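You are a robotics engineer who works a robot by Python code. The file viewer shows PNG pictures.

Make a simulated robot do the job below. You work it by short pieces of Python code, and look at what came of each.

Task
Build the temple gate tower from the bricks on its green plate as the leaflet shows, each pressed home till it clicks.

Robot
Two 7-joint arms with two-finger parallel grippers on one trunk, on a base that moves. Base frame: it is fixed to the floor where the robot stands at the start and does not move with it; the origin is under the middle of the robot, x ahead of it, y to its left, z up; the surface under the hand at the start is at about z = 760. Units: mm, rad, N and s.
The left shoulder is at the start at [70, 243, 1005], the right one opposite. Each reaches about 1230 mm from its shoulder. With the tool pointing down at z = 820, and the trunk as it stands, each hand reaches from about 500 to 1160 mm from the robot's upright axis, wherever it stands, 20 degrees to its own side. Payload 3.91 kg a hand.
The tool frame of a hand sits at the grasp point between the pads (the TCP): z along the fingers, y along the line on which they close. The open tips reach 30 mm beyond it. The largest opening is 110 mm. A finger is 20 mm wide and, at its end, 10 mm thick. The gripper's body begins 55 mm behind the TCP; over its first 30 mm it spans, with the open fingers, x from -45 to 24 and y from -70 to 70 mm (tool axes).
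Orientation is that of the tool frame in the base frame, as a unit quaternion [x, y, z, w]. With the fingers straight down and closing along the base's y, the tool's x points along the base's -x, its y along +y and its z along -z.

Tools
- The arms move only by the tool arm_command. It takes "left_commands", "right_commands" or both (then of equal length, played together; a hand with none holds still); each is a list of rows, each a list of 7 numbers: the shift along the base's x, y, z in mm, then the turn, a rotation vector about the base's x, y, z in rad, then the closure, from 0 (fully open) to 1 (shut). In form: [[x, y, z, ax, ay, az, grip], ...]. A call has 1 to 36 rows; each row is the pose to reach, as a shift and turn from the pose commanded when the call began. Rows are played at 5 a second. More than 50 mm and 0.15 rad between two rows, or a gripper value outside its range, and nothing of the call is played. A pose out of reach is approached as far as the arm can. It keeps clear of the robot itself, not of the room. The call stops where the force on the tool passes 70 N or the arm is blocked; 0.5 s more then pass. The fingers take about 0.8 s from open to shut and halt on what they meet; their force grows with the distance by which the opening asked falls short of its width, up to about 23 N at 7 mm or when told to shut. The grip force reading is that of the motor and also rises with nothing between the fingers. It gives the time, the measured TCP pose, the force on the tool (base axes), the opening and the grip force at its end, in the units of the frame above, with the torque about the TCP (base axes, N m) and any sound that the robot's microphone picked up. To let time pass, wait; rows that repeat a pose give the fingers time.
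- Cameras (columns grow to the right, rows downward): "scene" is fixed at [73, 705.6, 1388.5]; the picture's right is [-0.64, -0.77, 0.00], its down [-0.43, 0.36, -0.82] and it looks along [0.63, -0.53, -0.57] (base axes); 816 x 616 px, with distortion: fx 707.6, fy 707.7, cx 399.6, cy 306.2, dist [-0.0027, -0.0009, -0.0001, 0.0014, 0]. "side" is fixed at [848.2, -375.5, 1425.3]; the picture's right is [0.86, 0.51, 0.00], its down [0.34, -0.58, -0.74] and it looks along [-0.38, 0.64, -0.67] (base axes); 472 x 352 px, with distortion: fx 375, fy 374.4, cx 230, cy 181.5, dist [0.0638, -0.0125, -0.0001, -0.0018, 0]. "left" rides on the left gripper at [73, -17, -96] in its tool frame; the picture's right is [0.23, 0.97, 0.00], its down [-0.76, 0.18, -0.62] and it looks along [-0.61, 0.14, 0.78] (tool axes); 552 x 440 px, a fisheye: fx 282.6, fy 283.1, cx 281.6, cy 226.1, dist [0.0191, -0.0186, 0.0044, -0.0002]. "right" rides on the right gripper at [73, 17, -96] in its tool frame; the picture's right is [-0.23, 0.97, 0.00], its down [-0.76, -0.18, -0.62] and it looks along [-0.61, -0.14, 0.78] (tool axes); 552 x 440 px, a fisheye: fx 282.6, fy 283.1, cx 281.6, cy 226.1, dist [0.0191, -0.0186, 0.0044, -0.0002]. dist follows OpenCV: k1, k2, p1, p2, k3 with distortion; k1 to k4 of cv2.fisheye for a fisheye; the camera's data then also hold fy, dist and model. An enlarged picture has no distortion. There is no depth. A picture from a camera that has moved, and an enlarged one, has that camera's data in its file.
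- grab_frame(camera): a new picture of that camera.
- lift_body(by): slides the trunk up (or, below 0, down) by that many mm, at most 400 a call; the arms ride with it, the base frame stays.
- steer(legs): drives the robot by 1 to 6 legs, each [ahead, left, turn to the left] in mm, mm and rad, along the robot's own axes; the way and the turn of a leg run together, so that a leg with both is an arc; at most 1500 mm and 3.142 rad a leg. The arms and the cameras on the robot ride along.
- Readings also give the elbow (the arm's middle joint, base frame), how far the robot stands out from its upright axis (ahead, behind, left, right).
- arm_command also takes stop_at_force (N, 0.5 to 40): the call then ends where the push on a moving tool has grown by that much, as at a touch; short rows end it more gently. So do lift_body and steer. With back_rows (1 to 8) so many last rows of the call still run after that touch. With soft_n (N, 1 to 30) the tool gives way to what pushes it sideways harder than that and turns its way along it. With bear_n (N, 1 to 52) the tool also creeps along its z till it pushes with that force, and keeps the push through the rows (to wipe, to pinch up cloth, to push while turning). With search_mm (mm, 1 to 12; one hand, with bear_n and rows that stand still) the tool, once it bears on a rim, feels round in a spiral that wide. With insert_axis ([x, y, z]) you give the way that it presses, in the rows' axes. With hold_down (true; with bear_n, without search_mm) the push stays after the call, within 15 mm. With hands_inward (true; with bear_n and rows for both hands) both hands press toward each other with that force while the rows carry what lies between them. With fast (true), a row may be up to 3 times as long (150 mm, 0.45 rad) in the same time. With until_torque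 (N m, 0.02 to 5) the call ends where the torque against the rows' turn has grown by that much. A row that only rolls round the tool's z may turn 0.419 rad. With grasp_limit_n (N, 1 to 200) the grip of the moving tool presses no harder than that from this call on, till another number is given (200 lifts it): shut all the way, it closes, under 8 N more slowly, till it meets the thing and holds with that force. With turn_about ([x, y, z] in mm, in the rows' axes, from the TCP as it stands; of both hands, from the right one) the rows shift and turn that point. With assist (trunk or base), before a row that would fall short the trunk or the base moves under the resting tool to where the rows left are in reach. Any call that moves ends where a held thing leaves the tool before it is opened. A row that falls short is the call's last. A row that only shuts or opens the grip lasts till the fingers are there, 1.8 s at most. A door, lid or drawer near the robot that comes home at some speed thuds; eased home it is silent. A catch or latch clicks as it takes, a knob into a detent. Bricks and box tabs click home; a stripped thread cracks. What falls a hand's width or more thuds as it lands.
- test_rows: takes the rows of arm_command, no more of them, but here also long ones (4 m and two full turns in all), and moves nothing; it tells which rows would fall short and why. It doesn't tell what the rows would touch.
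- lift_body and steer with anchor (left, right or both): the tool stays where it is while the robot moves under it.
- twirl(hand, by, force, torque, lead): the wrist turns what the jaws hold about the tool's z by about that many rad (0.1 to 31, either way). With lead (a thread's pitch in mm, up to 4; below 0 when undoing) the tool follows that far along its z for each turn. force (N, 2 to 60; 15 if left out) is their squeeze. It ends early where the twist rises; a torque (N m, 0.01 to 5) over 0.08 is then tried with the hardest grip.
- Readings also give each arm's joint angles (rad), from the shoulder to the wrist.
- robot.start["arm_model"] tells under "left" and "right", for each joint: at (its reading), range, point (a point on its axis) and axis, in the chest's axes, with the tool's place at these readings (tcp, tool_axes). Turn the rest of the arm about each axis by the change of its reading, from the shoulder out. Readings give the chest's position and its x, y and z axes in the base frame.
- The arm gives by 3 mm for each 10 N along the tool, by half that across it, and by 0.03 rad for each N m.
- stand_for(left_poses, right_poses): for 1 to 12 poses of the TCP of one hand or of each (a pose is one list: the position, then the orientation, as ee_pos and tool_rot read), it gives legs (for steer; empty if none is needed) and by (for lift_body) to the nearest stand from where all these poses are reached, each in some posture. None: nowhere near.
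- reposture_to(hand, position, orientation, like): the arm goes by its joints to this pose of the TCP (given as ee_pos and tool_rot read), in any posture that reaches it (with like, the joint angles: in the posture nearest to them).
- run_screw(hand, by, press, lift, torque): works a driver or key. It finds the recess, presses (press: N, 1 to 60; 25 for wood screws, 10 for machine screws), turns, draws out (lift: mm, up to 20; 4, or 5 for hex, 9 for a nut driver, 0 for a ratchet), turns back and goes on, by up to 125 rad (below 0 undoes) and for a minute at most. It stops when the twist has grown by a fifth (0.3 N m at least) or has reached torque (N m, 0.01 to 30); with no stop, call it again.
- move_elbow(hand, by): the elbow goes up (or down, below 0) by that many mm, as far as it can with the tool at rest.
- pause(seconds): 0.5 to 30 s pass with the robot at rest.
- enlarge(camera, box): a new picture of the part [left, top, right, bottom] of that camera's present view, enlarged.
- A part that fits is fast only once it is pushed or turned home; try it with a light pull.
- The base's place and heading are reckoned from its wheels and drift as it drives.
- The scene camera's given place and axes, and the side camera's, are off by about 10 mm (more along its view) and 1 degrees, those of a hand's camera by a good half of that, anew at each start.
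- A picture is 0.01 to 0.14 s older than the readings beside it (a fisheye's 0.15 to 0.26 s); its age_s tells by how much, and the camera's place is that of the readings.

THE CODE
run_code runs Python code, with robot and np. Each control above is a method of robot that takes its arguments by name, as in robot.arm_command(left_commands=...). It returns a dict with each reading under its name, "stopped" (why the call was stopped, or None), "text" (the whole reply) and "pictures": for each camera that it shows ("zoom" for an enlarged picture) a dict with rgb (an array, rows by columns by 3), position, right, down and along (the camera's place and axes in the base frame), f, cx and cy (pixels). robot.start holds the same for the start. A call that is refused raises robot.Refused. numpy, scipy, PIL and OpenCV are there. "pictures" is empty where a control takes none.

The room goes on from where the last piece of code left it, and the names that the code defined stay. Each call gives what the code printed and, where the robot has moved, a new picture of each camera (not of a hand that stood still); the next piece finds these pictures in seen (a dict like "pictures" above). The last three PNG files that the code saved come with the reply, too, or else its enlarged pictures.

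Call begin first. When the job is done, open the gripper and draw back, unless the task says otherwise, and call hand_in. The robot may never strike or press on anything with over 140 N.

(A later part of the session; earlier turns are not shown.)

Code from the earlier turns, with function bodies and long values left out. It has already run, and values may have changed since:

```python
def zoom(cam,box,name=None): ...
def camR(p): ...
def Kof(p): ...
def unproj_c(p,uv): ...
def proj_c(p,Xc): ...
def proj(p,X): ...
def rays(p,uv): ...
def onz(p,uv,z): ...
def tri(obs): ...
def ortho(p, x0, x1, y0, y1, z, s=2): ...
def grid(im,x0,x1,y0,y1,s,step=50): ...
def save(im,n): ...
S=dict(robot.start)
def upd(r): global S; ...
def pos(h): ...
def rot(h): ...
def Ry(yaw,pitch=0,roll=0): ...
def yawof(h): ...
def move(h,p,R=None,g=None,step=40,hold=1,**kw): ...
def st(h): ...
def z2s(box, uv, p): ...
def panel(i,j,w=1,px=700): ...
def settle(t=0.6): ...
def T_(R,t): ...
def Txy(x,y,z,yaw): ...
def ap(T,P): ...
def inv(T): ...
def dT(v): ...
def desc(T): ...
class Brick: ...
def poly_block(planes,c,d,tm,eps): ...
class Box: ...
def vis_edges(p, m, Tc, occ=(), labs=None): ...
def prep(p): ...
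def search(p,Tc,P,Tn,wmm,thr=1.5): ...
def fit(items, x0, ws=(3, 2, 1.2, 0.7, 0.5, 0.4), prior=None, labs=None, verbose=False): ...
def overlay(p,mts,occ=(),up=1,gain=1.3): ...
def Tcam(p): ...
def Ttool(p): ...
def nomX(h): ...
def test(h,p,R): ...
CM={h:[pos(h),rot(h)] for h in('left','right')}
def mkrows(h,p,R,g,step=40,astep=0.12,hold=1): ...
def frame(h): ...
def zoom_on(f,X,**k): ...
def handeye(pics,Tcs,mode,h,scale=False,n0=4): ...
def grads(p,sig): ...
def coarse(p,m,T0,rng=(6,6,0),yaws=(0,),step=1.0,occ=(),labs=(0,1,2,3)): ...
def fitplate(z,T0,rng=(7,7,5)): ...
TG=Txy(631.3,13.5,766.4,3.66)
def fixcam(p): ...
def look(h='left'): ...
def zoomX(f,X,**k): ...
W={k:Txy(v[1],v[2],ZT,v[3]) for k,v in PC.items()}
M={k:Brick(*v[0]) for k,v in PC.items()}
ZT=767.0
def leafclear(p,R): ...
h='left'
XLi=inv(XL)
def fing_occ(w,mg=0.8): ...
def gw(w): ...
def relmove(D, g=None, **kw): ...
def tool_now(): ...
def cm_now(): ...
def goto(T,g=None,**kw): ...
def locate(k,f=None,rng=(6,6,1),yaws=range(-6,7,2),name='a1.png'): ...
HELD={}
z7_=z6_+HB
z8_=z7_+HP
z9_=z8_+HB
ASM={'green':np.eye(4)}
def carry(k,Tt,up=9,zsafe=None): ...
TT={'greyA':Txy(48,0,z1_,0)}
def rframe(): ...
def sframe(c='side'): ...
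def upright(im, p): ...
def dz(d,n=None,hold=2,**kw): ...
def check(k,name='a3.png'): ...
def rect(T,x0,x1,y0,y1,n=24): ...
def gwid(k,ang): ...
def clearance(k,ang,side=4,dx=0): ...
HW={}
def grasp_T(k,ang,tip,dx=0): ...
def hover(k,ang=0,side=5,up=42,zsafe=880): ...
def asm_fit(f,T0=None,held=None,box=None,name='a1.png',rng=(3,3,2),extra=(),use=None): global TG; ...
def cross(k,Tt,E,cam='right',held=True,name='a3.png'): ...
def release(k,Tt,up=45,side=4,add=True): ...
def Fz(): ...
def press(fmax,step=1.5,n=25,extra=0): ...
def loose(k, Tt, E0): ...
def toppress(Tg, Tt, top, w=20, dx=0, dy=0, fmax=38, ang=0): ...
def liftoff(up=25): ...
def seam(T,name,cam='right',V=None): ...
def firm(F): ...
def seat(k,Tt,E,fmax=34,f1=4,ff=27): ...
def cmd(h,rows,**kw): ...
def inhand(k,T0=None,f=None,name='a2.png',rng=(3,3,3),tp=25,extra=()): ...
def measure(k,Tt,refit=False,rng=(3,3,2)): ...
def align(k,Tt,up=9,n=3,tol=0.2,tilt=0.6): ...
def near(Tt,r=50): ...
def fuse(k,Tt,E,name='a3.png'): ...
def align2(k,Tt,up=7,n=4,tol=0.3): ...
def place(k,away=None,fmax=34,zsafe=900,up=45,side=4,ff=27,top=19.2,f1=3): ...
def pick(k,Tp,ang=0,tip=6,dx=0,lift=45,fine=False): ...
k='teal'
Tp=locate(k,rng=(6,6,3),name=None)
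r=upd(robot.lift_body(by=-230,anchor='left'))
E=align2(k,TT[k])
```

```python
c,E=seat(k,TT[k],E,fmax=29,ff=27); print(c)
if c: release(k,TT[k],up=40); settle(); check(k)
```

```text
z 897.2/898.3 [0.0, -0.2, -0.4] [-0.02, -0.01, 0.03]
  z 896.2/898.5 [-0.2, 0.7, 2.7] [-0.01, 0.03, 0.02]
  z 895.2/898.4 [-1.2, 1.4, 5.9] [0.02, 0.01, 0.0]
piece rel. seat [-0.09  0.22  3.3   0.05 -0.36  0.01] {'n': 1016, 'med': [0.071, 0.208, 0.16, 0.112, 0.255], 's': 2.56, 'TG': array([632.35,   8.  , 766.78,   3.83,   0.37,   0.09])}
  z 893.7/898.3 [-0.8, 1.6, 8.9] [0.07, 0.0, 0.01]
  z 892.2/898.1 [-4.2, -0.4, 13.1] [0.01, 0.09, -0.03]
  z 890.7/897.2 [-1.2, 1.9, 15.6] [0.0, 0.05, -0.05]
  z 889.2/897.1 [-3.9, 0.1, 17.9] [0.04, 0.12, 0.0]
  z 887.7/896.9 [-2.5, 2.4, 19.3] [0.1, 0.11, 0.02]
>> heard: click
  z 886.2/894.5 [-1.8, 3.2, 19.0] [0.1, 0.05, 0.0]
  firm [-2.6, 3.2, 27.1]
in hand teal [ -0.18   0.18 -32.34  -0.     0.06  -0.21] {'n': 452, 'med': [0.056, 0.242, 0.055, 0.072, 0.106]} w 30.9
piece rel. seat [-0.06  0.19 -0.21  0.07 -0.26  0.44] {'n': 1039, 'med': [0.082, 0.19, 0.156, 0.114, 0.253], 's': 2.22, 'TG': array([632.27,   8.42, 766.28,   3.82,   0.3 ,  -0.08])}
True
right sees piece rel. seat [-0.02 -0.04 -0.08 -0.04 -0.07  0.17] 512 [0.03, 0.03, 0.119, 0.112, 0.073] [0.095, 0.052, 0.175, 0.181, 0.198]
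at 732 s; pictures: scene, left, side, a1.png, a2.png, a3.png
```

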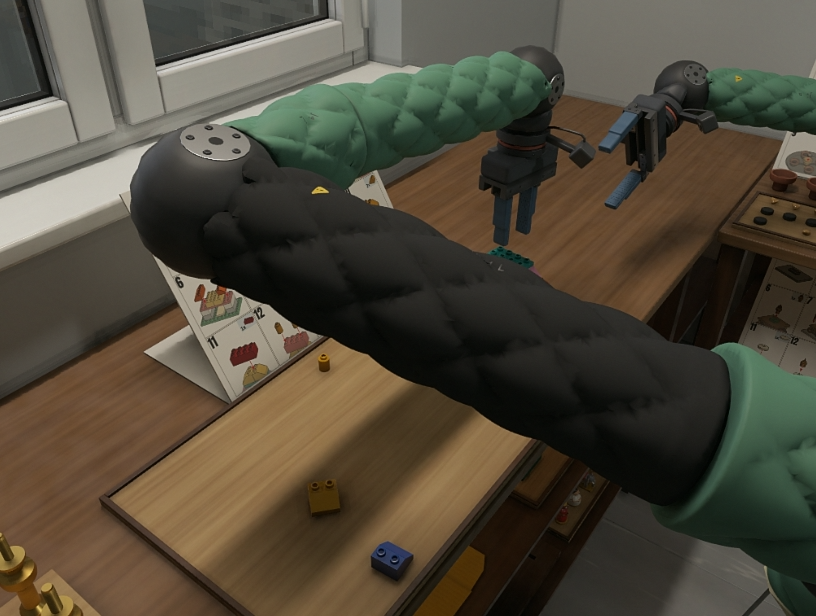

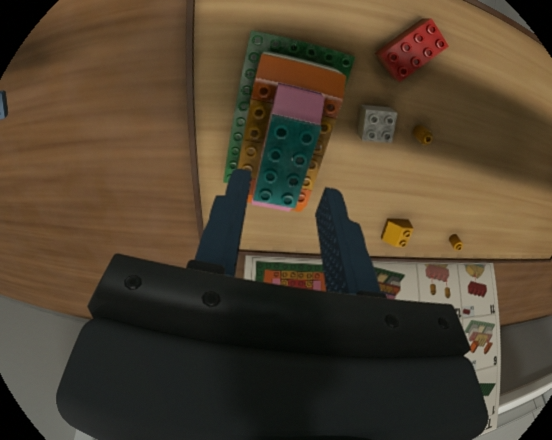

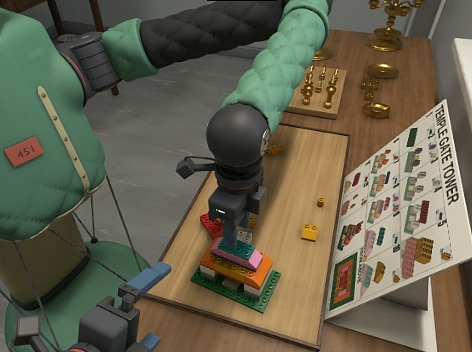

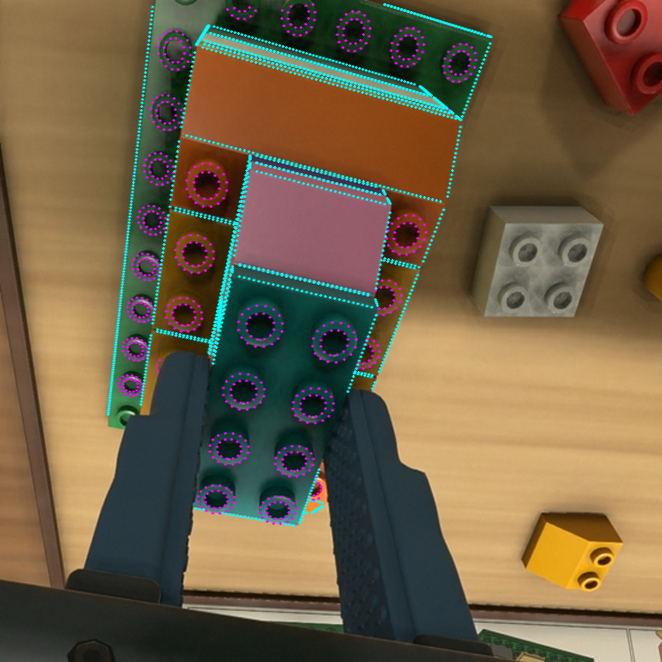

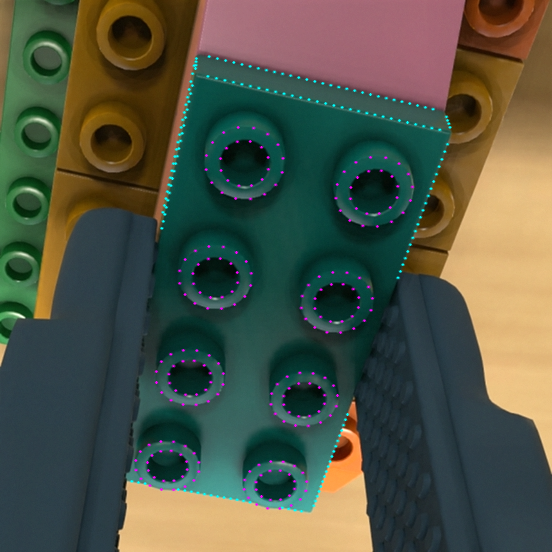

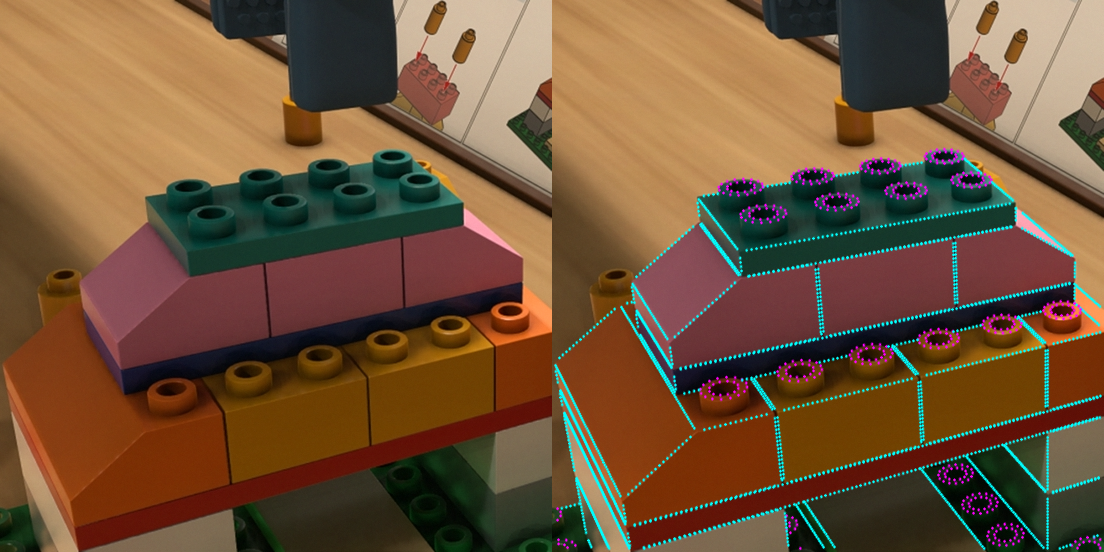

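```python
k='yS1'; print(leafclear(np.array([721.6,190,799]),Ry(-76)).min()); Tp=hover(k,0,zsafe=945); pick(k,Tp,0,tip=3,dx=-1)
```

```text
6.0
yS1 [720.67 188.61 767.1  -76.11   0.04   0.05] {'n': 317, 'med': [0.043, 0.066, 0.122, 0.179, 0.136]} score 1.50
left pos [720.3 190.9 799. ] rv [  0.     0.12 -75.94] F [0.0, 0.0, 1.4] T [0.01, 0.02, -0.01] w 31.1 22.8
in hand yS1 [  0.74  -0.02 -32.34  -0.64  -0.04  -0.19] {'n': 237, 'med': [0.041, 0.064, 0.044, 0.05, 0.124]} w 31.1
at 743 s; pictures: scene, left, side, a2.png
```

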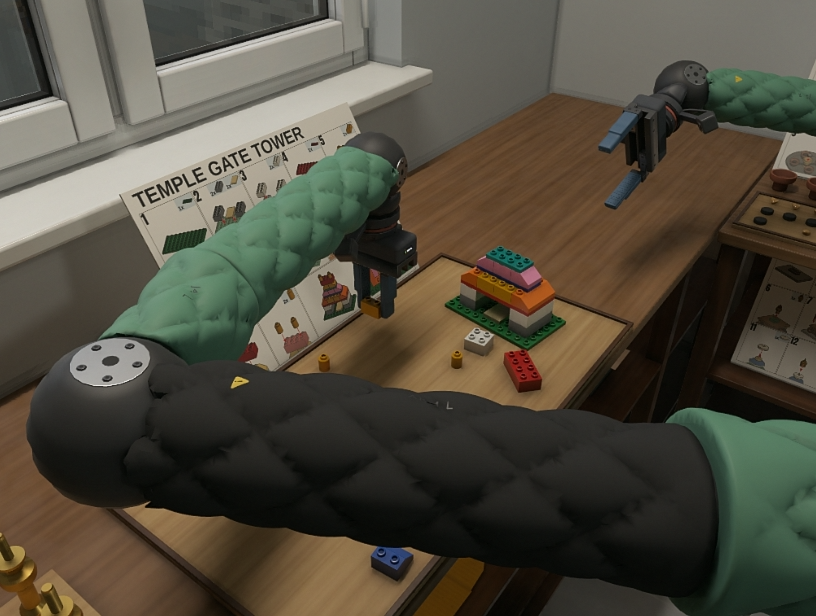

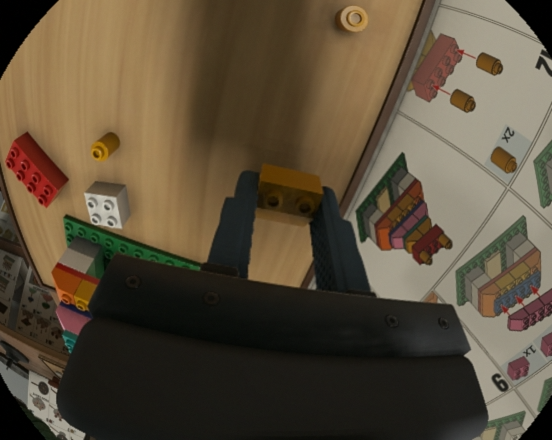

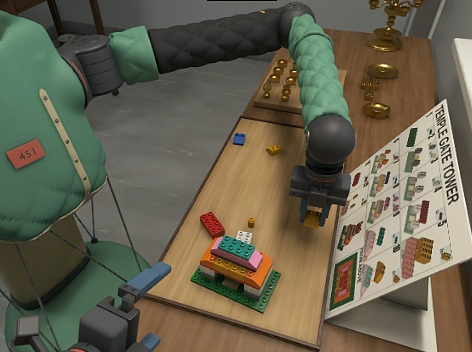

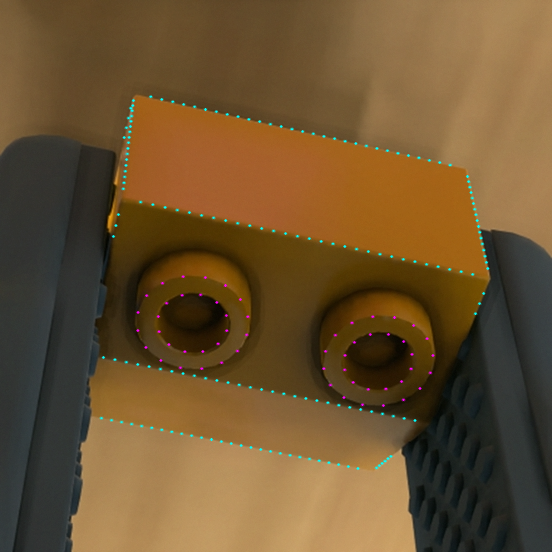

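```python
USEH=40
TT['yS1']=Txy(16,0,z8_,0); print(place(k,zsafe=945,fmax=27,ff=18))
```

```text
in hand yS1 [  0.76   0.04 -32.3   -0.34   0.14  -0.08] {'n': 237, 'med': [0.038, 0.005, 0.122, 0.137, 0.131]} w 31.1
piece rel. seat [-1.58  0.21 16.12  0.01  0.09  0.28] {'n': 1585, 'med': [0.143, 0.127, 0.113, 0.082, 0.245], 's': 2.5, 'TG': array([633.32,   8.58, 766.67,   3.89,  -0.07,  -0.24])}
right sees piece rel. seat [-1.49  0.45 16.11  0.12  0.04  0.41] 146 [0.03, 0.067, 0.063, 0.057, 0.159] [0.089, 0.08, 0.164, 0.146, 0.173]
fused [-1.59  0.21 16.18  0.01  0.09  0.28]
piece rel. seat [-0.16  0.32  7.39  0.07  0.24  0.24] {'n': 1493, 'med': [0.117, 0.141, 0.119, 0.071, 0.286], 's': 2.34, 'TG': array([633.95,   8.82, 766.82,   3.83,  -0.21,  -0.2 ])}
piece rel. seat [0.04 0.05 7.   0.06 0.25 0.24] {'n': 1488, 'med': [0.119, 0.151, 0.125, 0.061, 0.205], 's': 2.39, 'TG': array([633.86,   8.87, 766.9 ,   3.84,  -0.22,  -0.2 ])}
  z 903.6/904.3 [-0.1, 0.9, 3.6] [0.01, 0.02, -0.02]
  z 902.6/904.2 [-1.1, 1.9, 4.7] [0.02, 0.03, 0.0]
piece rel. seat [ 0.05 -0.03  3.32 -0.04  0.27  0.27] {'n': 1446, 'med': [0.114, 0.152, 0.118, 0.059, 0.202], 's': 2.69, 'TG': array([634.76,   8.76, 766.18,   3.94,  -0.25,  -0.12])}
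  z 901.1/903.9 [-1.6, 0.9, 7.1] [0.04, 0.04, -0.02]
  z 899.6/905.0 [-2.0, 2.1, 11.3] [0.05, 0.03, -0.04]
  z 898.1/902.1 [-1.6, 1.0, 8.6] [0.03, 0.03, -0.03]
>> heard: click
  z 896.6/901.8 [-1.4, 2.1, 11.6] [0.04, 0.09, 0.01]
  firm [-1.6, 2.8, 17.8]
in hand yS1 [  0.76   0.16 -32.32  -0.27   0.21   0.08] {'n': 237, 'med': [0.033, 0.032, 0.143, 0.154, 0.123]} w 31.1
piece rel. seat [ 0.07  0.05 -0.01  0.03  0.36  0.22] {'n': 1399, 'med': [0.117, 0.138, 0.132, 0.071, 0.23], 's': 2.86, 'TG': array([635.02,   7.73, 766.85,   3.94,  -0.16,  -0.14])}
right sees piece rel. seat [ 0.2   0.35 -0.08  0.03  0.01  0.5 ] 290 [0.059, 0.053, 0.1, 0.07, 0.096] [0.094, 0.089, 0.185, 0.157, 0.191]
True
at 763 s; pictures: scene, left, side, a1.png, a2.png, a3.png
```

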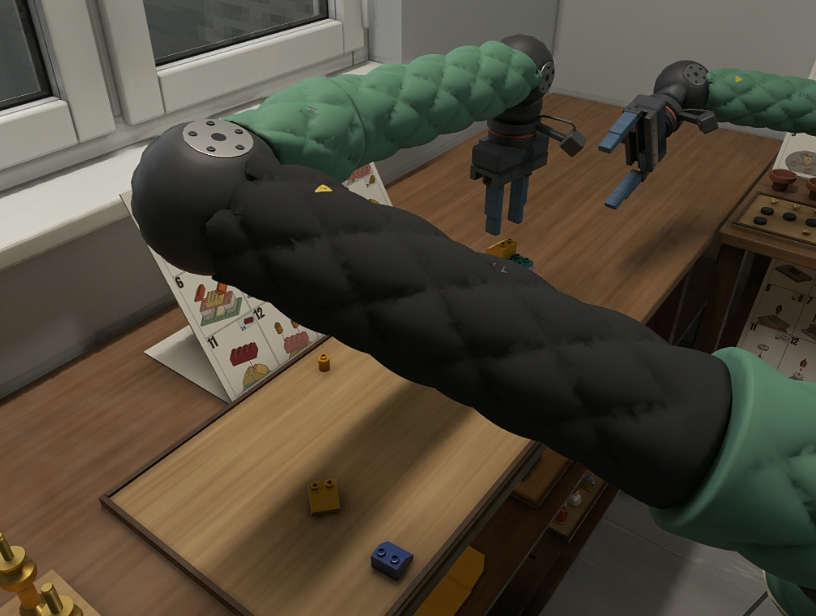

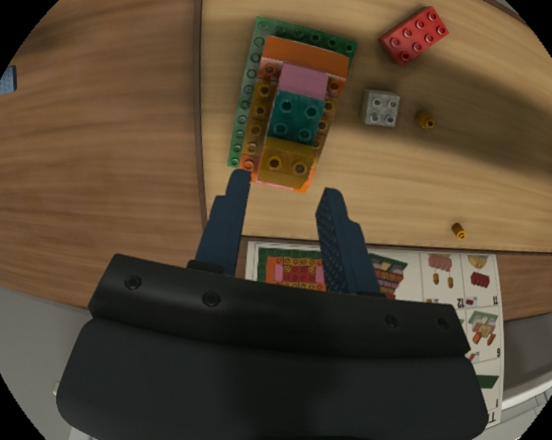

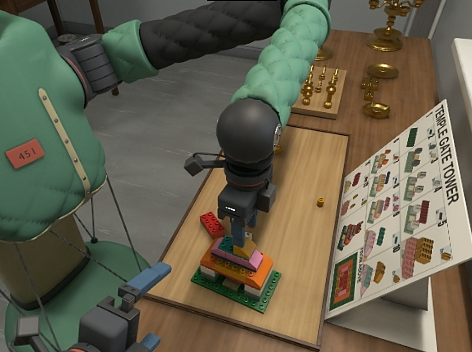

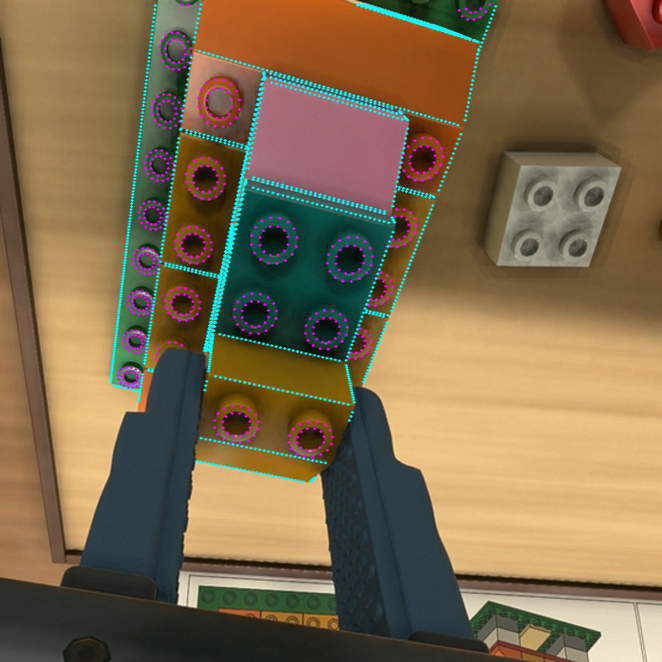

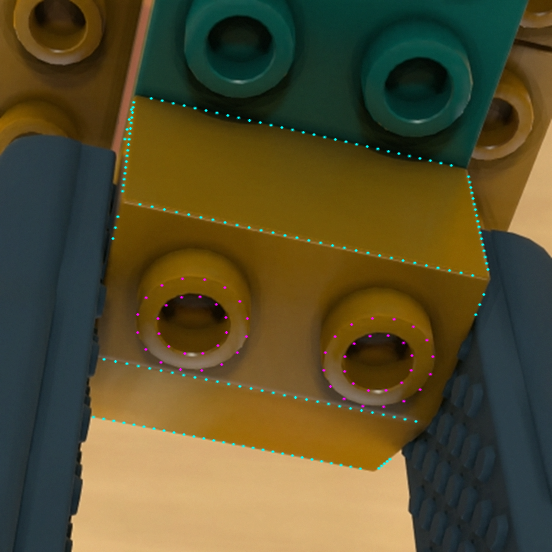

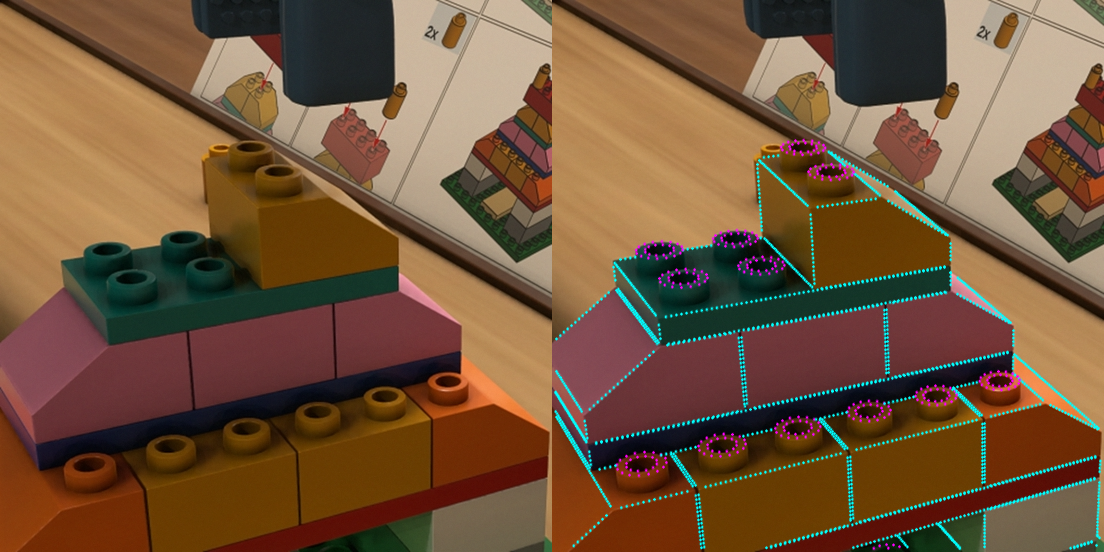

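```python
k='yS2'; W[k][2,3]=ZT; Tp=hover(k,180,zsafe=955); pick(k,Tp,180,tip=3,dx=1)
```

```text
yS2 [515.63 429.09 767.46 151.78  -0.04  -0.01] {'n': 304, 'med': [0.061, 0.037, 0.105, 0.121, 0.168]} score 1.64
left pos [518.4 428.4 800. ] rv [ -0.35   0.35 -28.02] F [-0.9, 1.1, 0.5] T [0.02, 0.01, 0.01] w 31.0 23.1
in hand yS2 [ -1.49   0.08 -33.45 179.63   0.09  -0.13] {'n': 214, 'med': [0.066, 0.153, 0.027, 0.047, 0.133]} w 31.0
at 774 s; pictures: scene, left, side, a2.png
```

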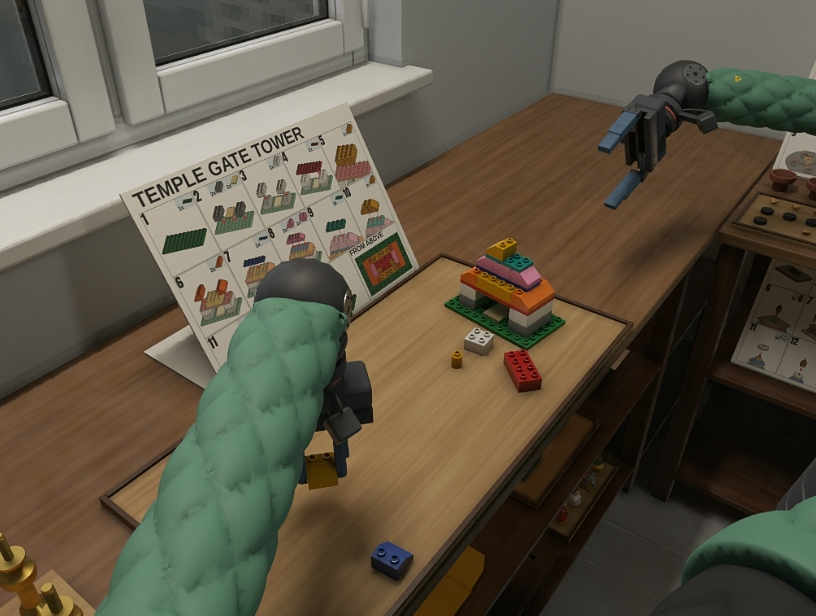

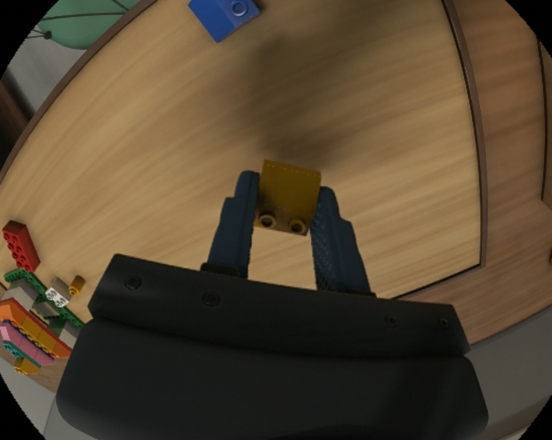

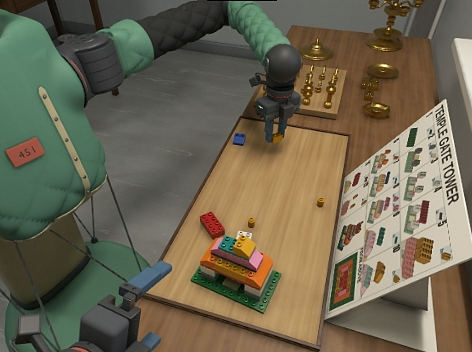

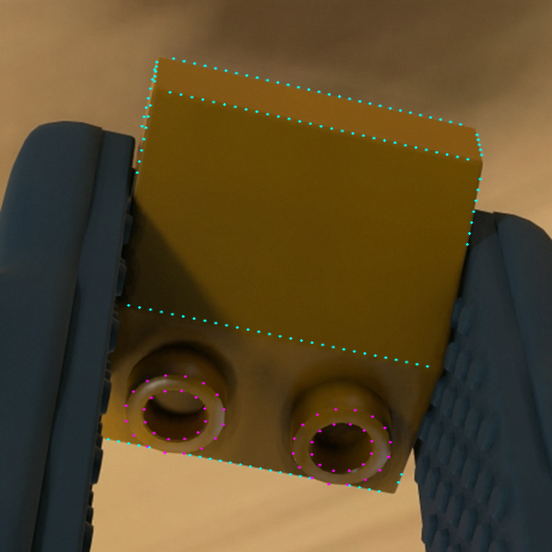

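```python
TT['yS2']=Txy(-16,0,z8_,180); print(place(k,away=(-1,0),zsafe=955,fmax=27,ff=18))
```

```text
in hand yS2 [ -0.95   0.17 -34.12 179.57   0.    -0.07] {'n': 213, 'med': [0.053, 0.089, 0.071, 0.08, 0.14]} w 31.0
piece rel. seat [ 1.21  0.42 29.63 -0.18  0.38 -0.28] {'n': 1202, 'med': [0.1, 0.118, 0.101, 0.121, 0.241], 's': 2.64, 'TG': array([634.56,   7.69, 766.98,   3.88,   0.26,  -0.1 ])}
piece rel. seat [ 1.28 -0.54 25.6  -0.17  0.12 -0.06] {'n': 1194, 'med': [0.124, 0.128, 0.127, 0.101, 0.256], 's': 2.52, 'TG': array([634.94,   9.06, 766.29,   3.88,   0.35,  -0.21])}
in hand yS2 [ -1.15   0.19 -33.81 179.68  -0.23  -0.18] {'n': 214, 'med': [0.04, 0.073, 0.098, 0.143, 0.159]} w 31.0
piece rel. seat [ 2.14  0.07  8.45  0.37 -0.53  0.27] {'n': 1117, 'med': [0.099, 0.128, 0.133, 0.075, 0.155], 's': 2.49, 'TG': array([634.48,   7.82, 766.9 ,   4.01,   0.52,  -0.09])}
right sees piece rel. seat [ 1.91  0.13  8.18  0.71 -0.71 -0.28] 86 [0.033, 0.077, None, None, None] [0.084, 0.052, 0.172, 0.165, 0.165]
fused [ 1.86  0.02  8.07  0.37 -0.53  0.27]
piece rel. seat [ 0.07  0.16  6.67 -0.13  0.09  0.21] {'n': 1139, 'med': [0.108, 0.12, 0.121, 0.094, 0.209], 's': 2.47, 'TG': array([635.02,   9.01, 766.65,   3.93,   0.33,  -0.06])}
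  z 905.3/905.9 [-0.5, 0.1, 0.5] [-0.03, -0.01, 0.02]
  z 904.3/905.7 [1.0, -0.4, 3.2] [-0.03, -0.03, 0.03]
  z 903.3/905.7 [0.5, -0.9, 2.7] [0.0, -0.02, 0.02]
  z 902.3/905.5 [-0.7, 1.4, 5.2] [-0.01, 0.02, -0.01]
piece rel. seat [-0.19 -0.12  2.67 -0.25  0.07  0.21] {'n': 1122, 'med': [0.09, 0.106, 0.169, 0.107, 0.193], 's': 2.37, 'TG': array([634.73,   8.64, 766.17,   4.06,   0.32,  -0.07])}
  z 900.8/905.0 [1.4, -0.6, 9.7] [0.0, -0.05, 0.0]
  z 899.3/903.8 [2.1, -0.7, 8.6] [-0.04, -0.03, -0.03]
>> heard: click
  z 897.8/903.5 [0.5, -0.3, 10.6] [-0.04, -0.02, -0.06]
  firm [1.6, 0.0, 19.4]
in hand yS2 [ -1.09   0.2  -33.87 179.69  -0.19  -0.16] {'n': 214, 'med': [0.048, 0.071, 0.094, 0.143, 0.12]} w 31.0
piece rel. seat [-0.02 -0.13 -0.12 -0.21  0.1   0.31] {'n': 1090, 'med': [0.086, 0.08, 0.139, 0.082, 0.22], 's': 2.52, 'TG': array([634.15,   7.65, 767.33,   4.02,   0.08,   0.01])}
right sees piece rel. seat [-0.06 -0.13 -0.2  -0.05  0.27 -0.11] 283 [0.079, 0.095, 0.112, 0.098, 0.107] [0.099, 0.074, 0.205, 0.199, 0.193]
True
at 798 s; pictures: scene, left, side, a1.png, a2.png, a3.png
```

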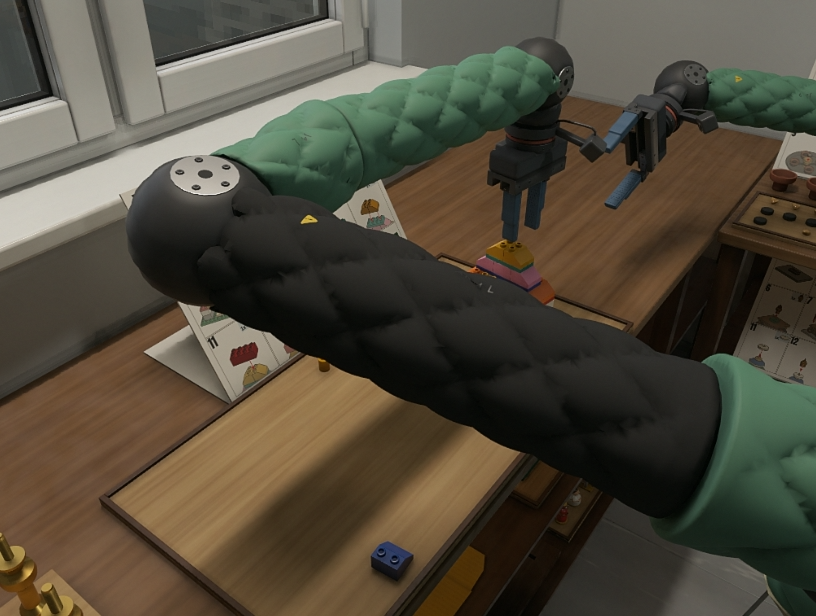

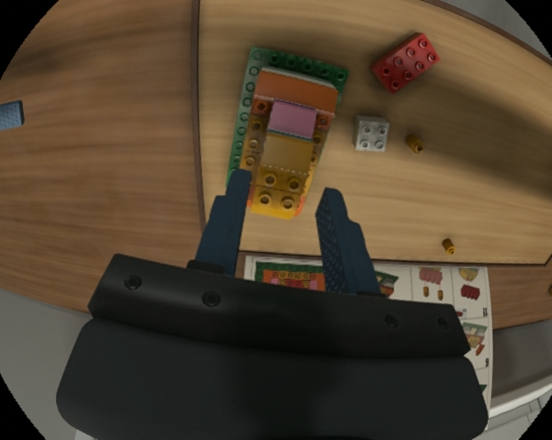

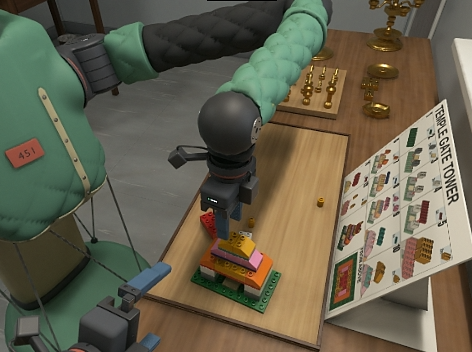

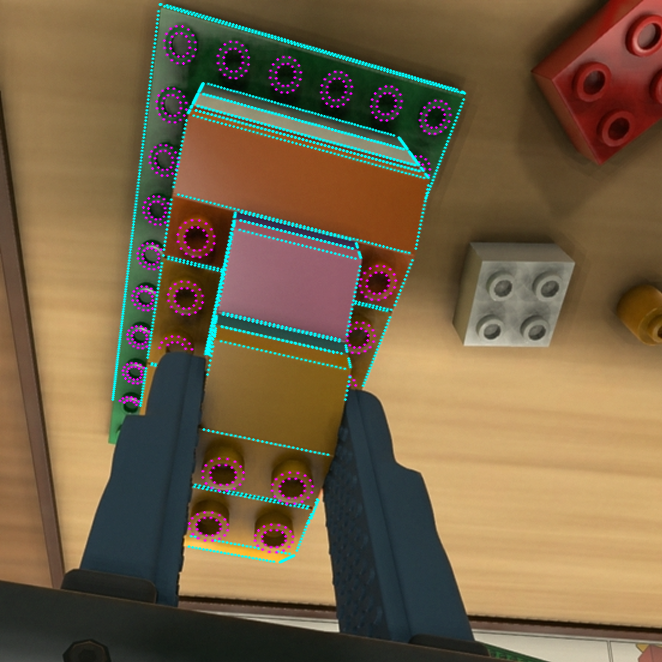

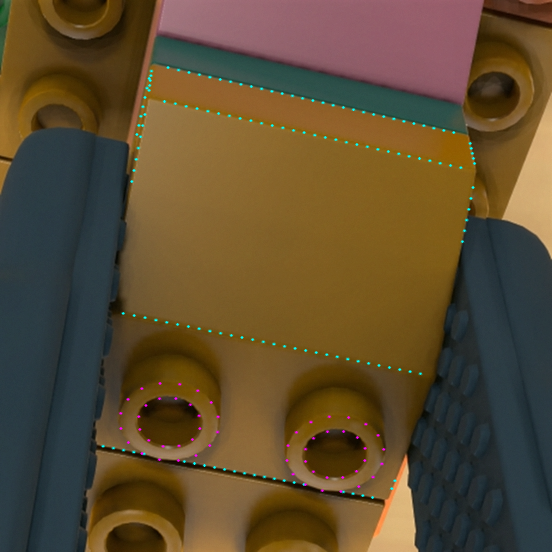

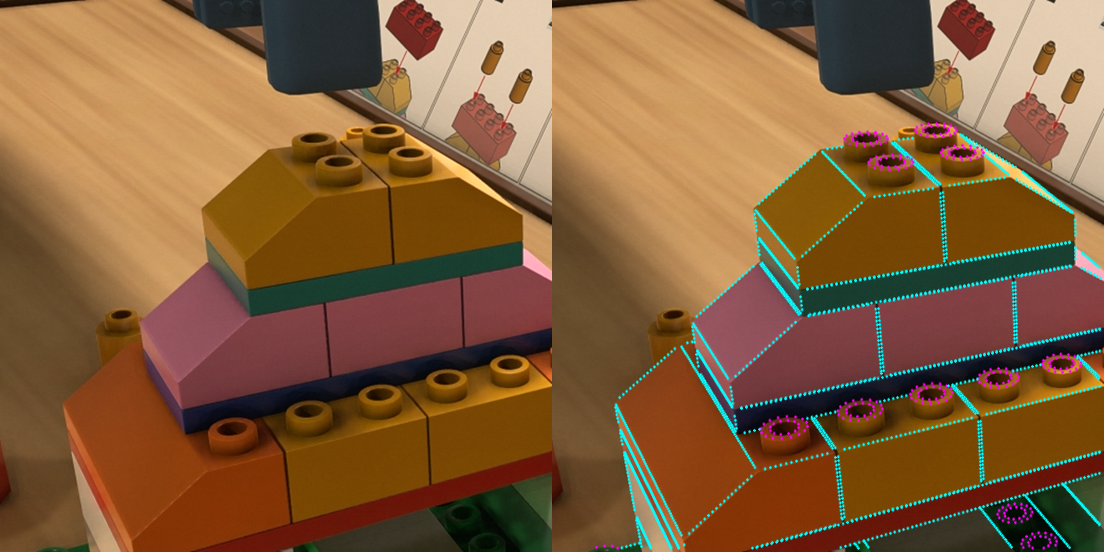

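```python
k='red'; Tp=hover(k,0,zsafe=960); print(clearance(k,0,5)); pick(k,Tp,0,tip=5)
```

```text
red [520.13  96.38 766.97 -29.17  -0.16   0.02] {'n': 600, 'med': [0.048, 0.039, 0.046, 0.067, 0.192]} score 1.76
[(40.0, 'green'), (41.8, 'spareW')]
left pos [522.4  97.7 803.3] rv [  0.12  -0.12 -29.43] F [0.5, 0.0, -0.5] T [-0.03, -0.01, -0.01] w 30.8 22.9
in hand red [ -0.99   0.04 -35.71  -0.35  -0.23  -0.25] {'n': 474, 'med': [0.031, 0.013, 0.04, 0.037, 0.156]} w 30.8
at 808 s; pictures: scene, left, side, a2.png
```

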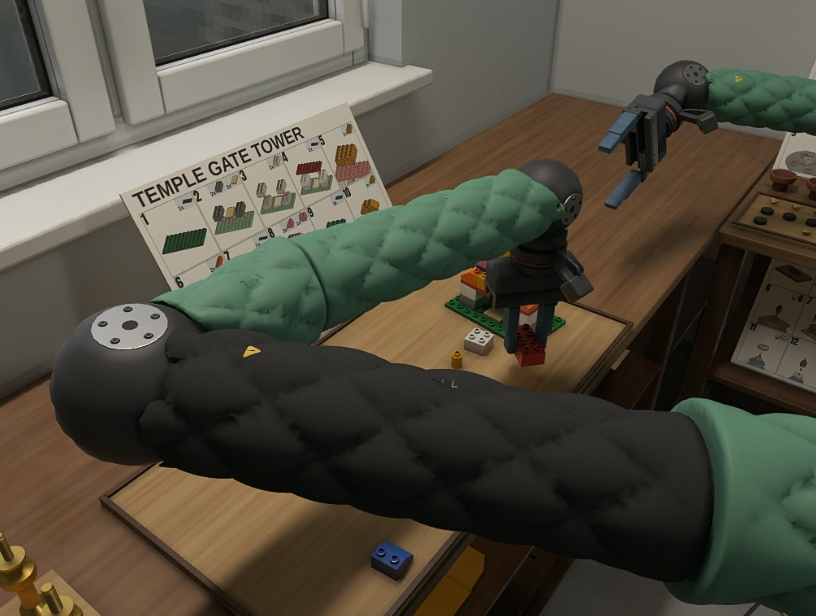

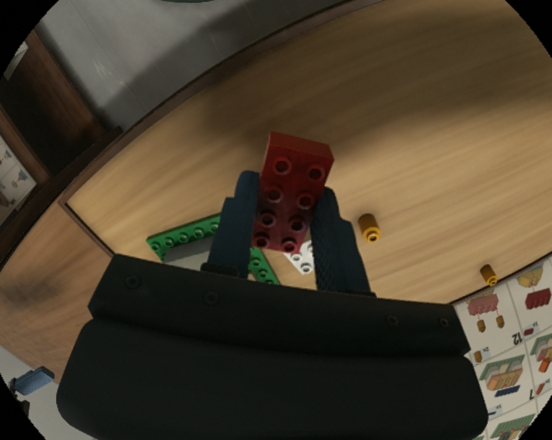

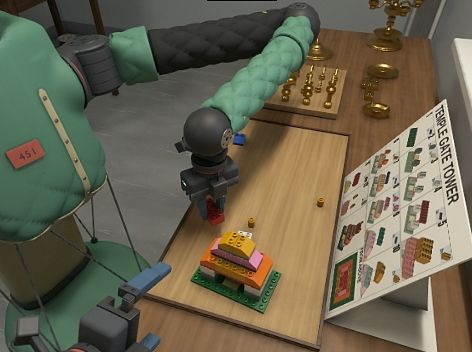

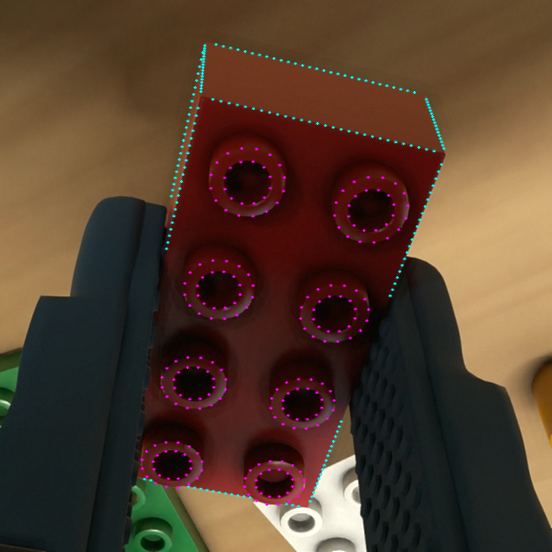

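```python
USEH=55
TT['red']=Txy(0,0,z9_,0); print(place(k,zsafe=970,fmax=27,ff=19))
```

```text
in hand red [ -1.     0.13 -35.54  -0.26  -0.11  -0.11] {'n': 473, 'med': [0.02, 0.041, 0.064, 0.079, 0.126]} w 30.8
piece rel. seat [ 0.44  0.35 15.86 -0.26 -0.27  0.38] {'n': 1506, 'med': [0.132, 0.145, 0.126, 0.074, 0.243], 's': 2.42, 'TG': array([633.83,   9.24, 768.3 ,   3.9 ,  -0.08,  -0.16])}
right sees piece rel. seat [ 0.33  0.5  16.11 -0.43 -0.26  0.51] 350 [0.028, 0.057, 0.157, 0.08, 0.047] [0.113, 0.084, 0.219, 0.183, 0.184]
fused [ 0.28  0.31 16.16 -0.26 -0.27  0.38]
piece rel. seat [-0.19  0.37  7.19 -0.27 -0.32  0.26] {'n': 1396, 'med': [0.117, 0.147, 0.111, 0.066, 0.229], 's': 2.4, 'TG': array([634.77,   8.  , 765.36,   3.91,  -0.03,  -0.04])}
piece rel. seat [ 0.17  0.26  6.49 -0.3  -0.28  0.15] {'n': 1410, 'med': [0.118, 0.14, 0.124, 0.073, 0.202], 's': 2.52, 'TG': array([634.88,   7.94, 765.86,   3.93,  -0.07,   0.07])}
piece rel. seat [ 0.48  1.42  6.89 -0.43 -0.25 -1.3 ] {'n': 1441, 'med': [0.105, 0.1, 0.182, 0.101, 0.182], 's': 2.4, 'TG': array([634.91,  10.61, 767.97,   4.08,  -0.11,   1.52])}
piece rel. seat [-0.28 -1.8   7.3   0.11 -0.11  1.16] {'n': 1218, 'med': [0.102, 0.177, 0.132, 0.073, 0.24], 's': 1.94, 'TG': array([635.25,   7.7 , 767.57,   3.98,  -0.04,   0.1 ])}
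not aligned
False
at 818 s; pictures: scene, left, side, a2.png, a3.png, a1.png
```

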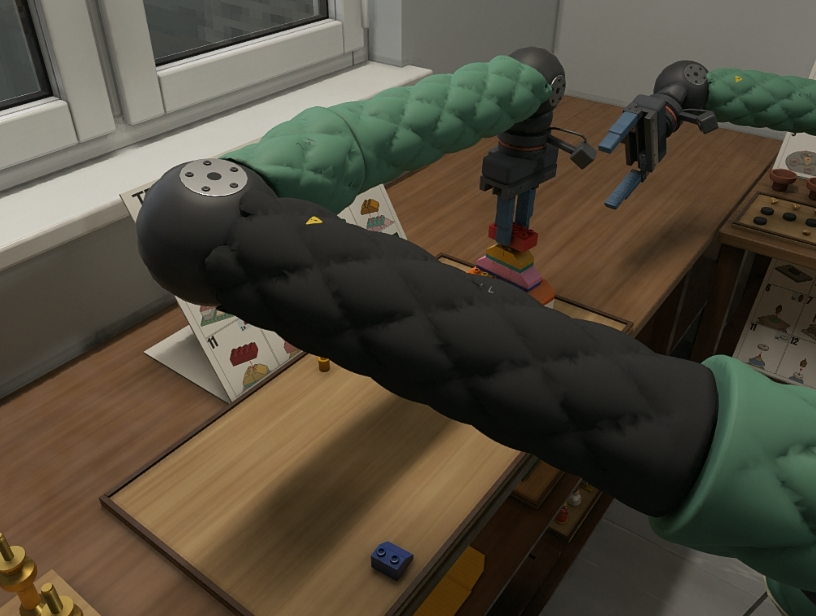

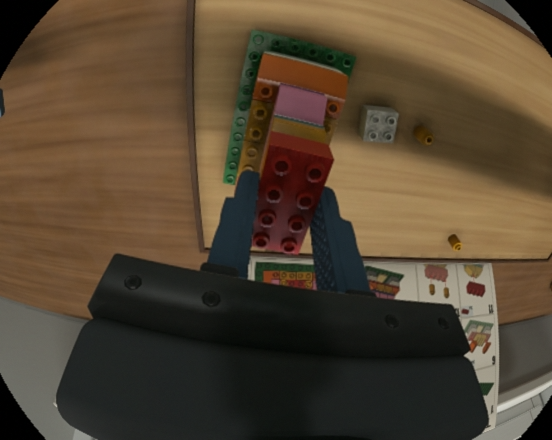

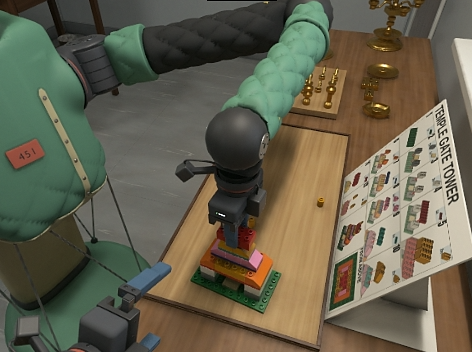

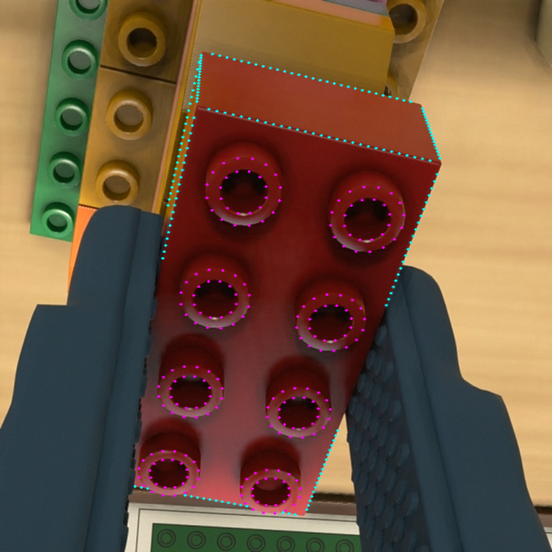

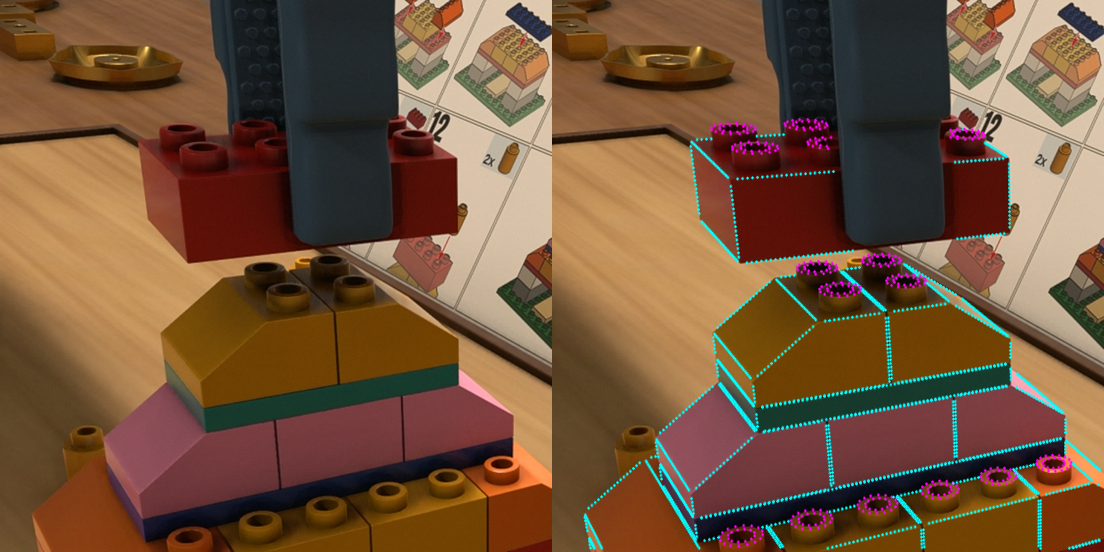

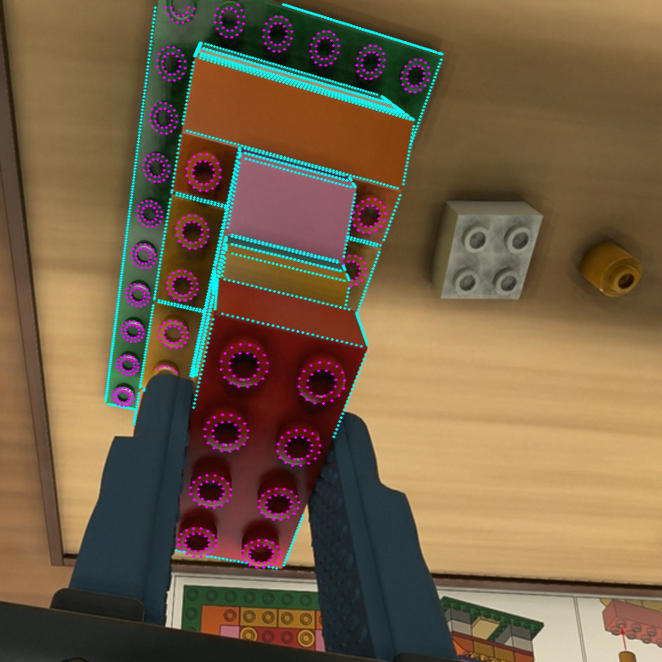

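```python
_fit=fit
def asm_fit(f,T0=None,held=None,box=None,name='a1.png',rng=(3,3,2),extra=(),use=None):
    global TG
    T0=inv(Tcam(f))@TG if T0 is None else T0
    occ=list(extra)
    if f['cam']=='left':
        occ+=fing_occ(HW[held] if held else f['w'])
        if held: occ.append((M[held],XLi@HELD[held]))
    if box is None: box=np.vstack([ap(T,M[k].V) for k,T in ASM.items()])
    z=zoomX(f,ap(Tcam(f)@T0,box),margin=4,maxw=240)
    ks=list(use or ASM)
    class U:
        def __init__(s,T):
            Ps=[];Ts=[];Ls=[]
            for k in ks:
                P,Tn,L=vis_edges(z,M[k],T@ASM[k],occ+[(M[j],T@ASM[j]) for j in ASM if j!=k]); Ps.append(ap(ASM[k],P));Ts.append(Tn@ASM[k][:3,:3].T);Ls.append(L)
            s.e=np.vstack(Ps),np.vstack(Ts),np.concatenate(Ls)
        def edges(s,c): return s.e
        def blocks(s,c,P): return np.zeros(len(P),bool)
    T1,s=coarse(z,U(T0),T0,tuple(max(3,q) for q in rng),step=0.75,yaws=(-.5,0,.5))
    tp=200 if f['cam']=='left' else 60
    x,info=fit([(z,U(T1),lambda x:T1@dT(x),None)],np.zeros(6),ws=(1.0,.8,.6,.5,.4),prior=lambda x:x*[0,0,0,tp,tp,0])
    Tc=T1@dT(x); info['s']=round(float(s),2)
    if f['cam']=='left':
        d=desc(Tcam(f)@Tc); TG=Txy(d[0],d[1],ZT,d[3]); info['TG']=d
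    if name:
        mts=[(M[k],Tc@T) for k,T in ASM.items()]
        if held and f['cam']=='left': mts.append((M[held],XLi@HELD[held])); occ=occ[:-1]
        save(overlay(z,mts,occ,gain=1.4,up=1.2),name)
    return Tc,info,z
USEH=200
E=align2(k,TT[k],tol=0.35); Ef=fuse(k,TT[k],E); d=desc(Ef)
if np.hypot(d[0],d[1])<0.6 and max(abs(d[3:]))<1:
    c,E=seat(k,TT[k],E,27,f1=3,ff=19); print(c)
    if c: release(k,TT[k]); settle(); check(k)
```

```text
in hand red [ -1.03   0.11 -35.54  -0.23  -0.05  -0.17] {'n': 474, 'med': [0.021, 0.036, 0.054, 0.08, 0.145]} w 30.8
piece rel. seat [-0.21 -1.76  7.31  0.18 -0.1   1.04] {'n': 2506, 'med': [0.13, 0.116, 0.134, 0.086, 0.209], 's': 2.5, 'TG': array([635.19,   7.82, 767.27,   3.95,   0.  ,   0.16])}
right sees piece rel. seat [-0.17 -1.67  7.25  0.08 -0.16  1.52] 344 [0.031, 0.052, 0.13, 0.094, 0.089] [0.105, 0.074, 0.25, 0.266, 0.24]
fused [-0.18 -1.75  7.24  0.18 -0.1   1.04]
piece rel. seat [-0.24  0.22  7.37  0.19 -0.05  0.31] {'n': 2625, 'med': [0.138, 0.12, 0.13, 0.093, 0.186], 's': 2.72, 'TG': array([634.67,   8.  , 766.42,   4.05,  -0.02,   0.09])}
right sees piece rel. seat [-0.24  0.14  7.48  0.08 -0.09  0.81] 349 [0.038, 0.057, 0.134, 0.093, 0.072] [0.112, 0.075, 0.241, 0.259, 0.236]
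fused [-0.22  0.21  7.4   0.19 -0.05  0.31]
  z 925.7/926.7 [1.0, -1.0, 2.0] [-0.03, 0.01, -0.01]
  z 924.7/926.8 [2.5, -0.6, 3.9] [-0.02, -0.01, -0.03]
piece rel. seat [-0.03  0.23  3.06 -0.   -0.13  0.2 ] {'n': 2583, 'med': [0.128, 0.116, 0.141, 0.093, 0.213], 's': 2.53, 'TG': array([635.09,   8.98, 766.53,   4.24,  -0.04,   0.08])}
  z 923.2/926.5 [1.4, -0.4, 8.4] [-0.03, -0.02, 0.02]
  z 921.7/926.3 [1.4, -1.2, 10.9] [0.02, -0.04, -0.06]
  z 920.2/924.0 [-1.0, 0.5, 9.3] [0.05, 0.04, -0.02]
>> heard: click
  z 918.7/923.5 [-1.0, 1.6, 11.6] [0.04, 0.08, 0.01]
  firm [1.2, 0.5, 17.1]
in hand red [ -1.     0.12 -35.56  -0.22  -0.07  -0.15] {'n': 479, 'med': [0.02, 0.046, 0.057, 0.083, 0.158]} w 30.8
piece rel. seat [-0.    0.16 -0.01  0.02 -0.16  0.04] {'n': 2498, 'med': [0.127, 0.107, 0.137, 0.09, 0.156], 's': 2.53, 'TG': array([634.93,   7.9 , 766.25,   4.23,  -0.03,   0.03])}
True
right sees piece rel. seat [-0.01  0.03 -0.04 -0.08 -0.08  0.49] 540 [0.032, 0.08, 0.127, 0.119, 0.077] [0.107, 0.076, 0.228, 0.239, 0.211]
at 832 s; pictures: scene, left, side, a1.png, a2.png, a3.png
```

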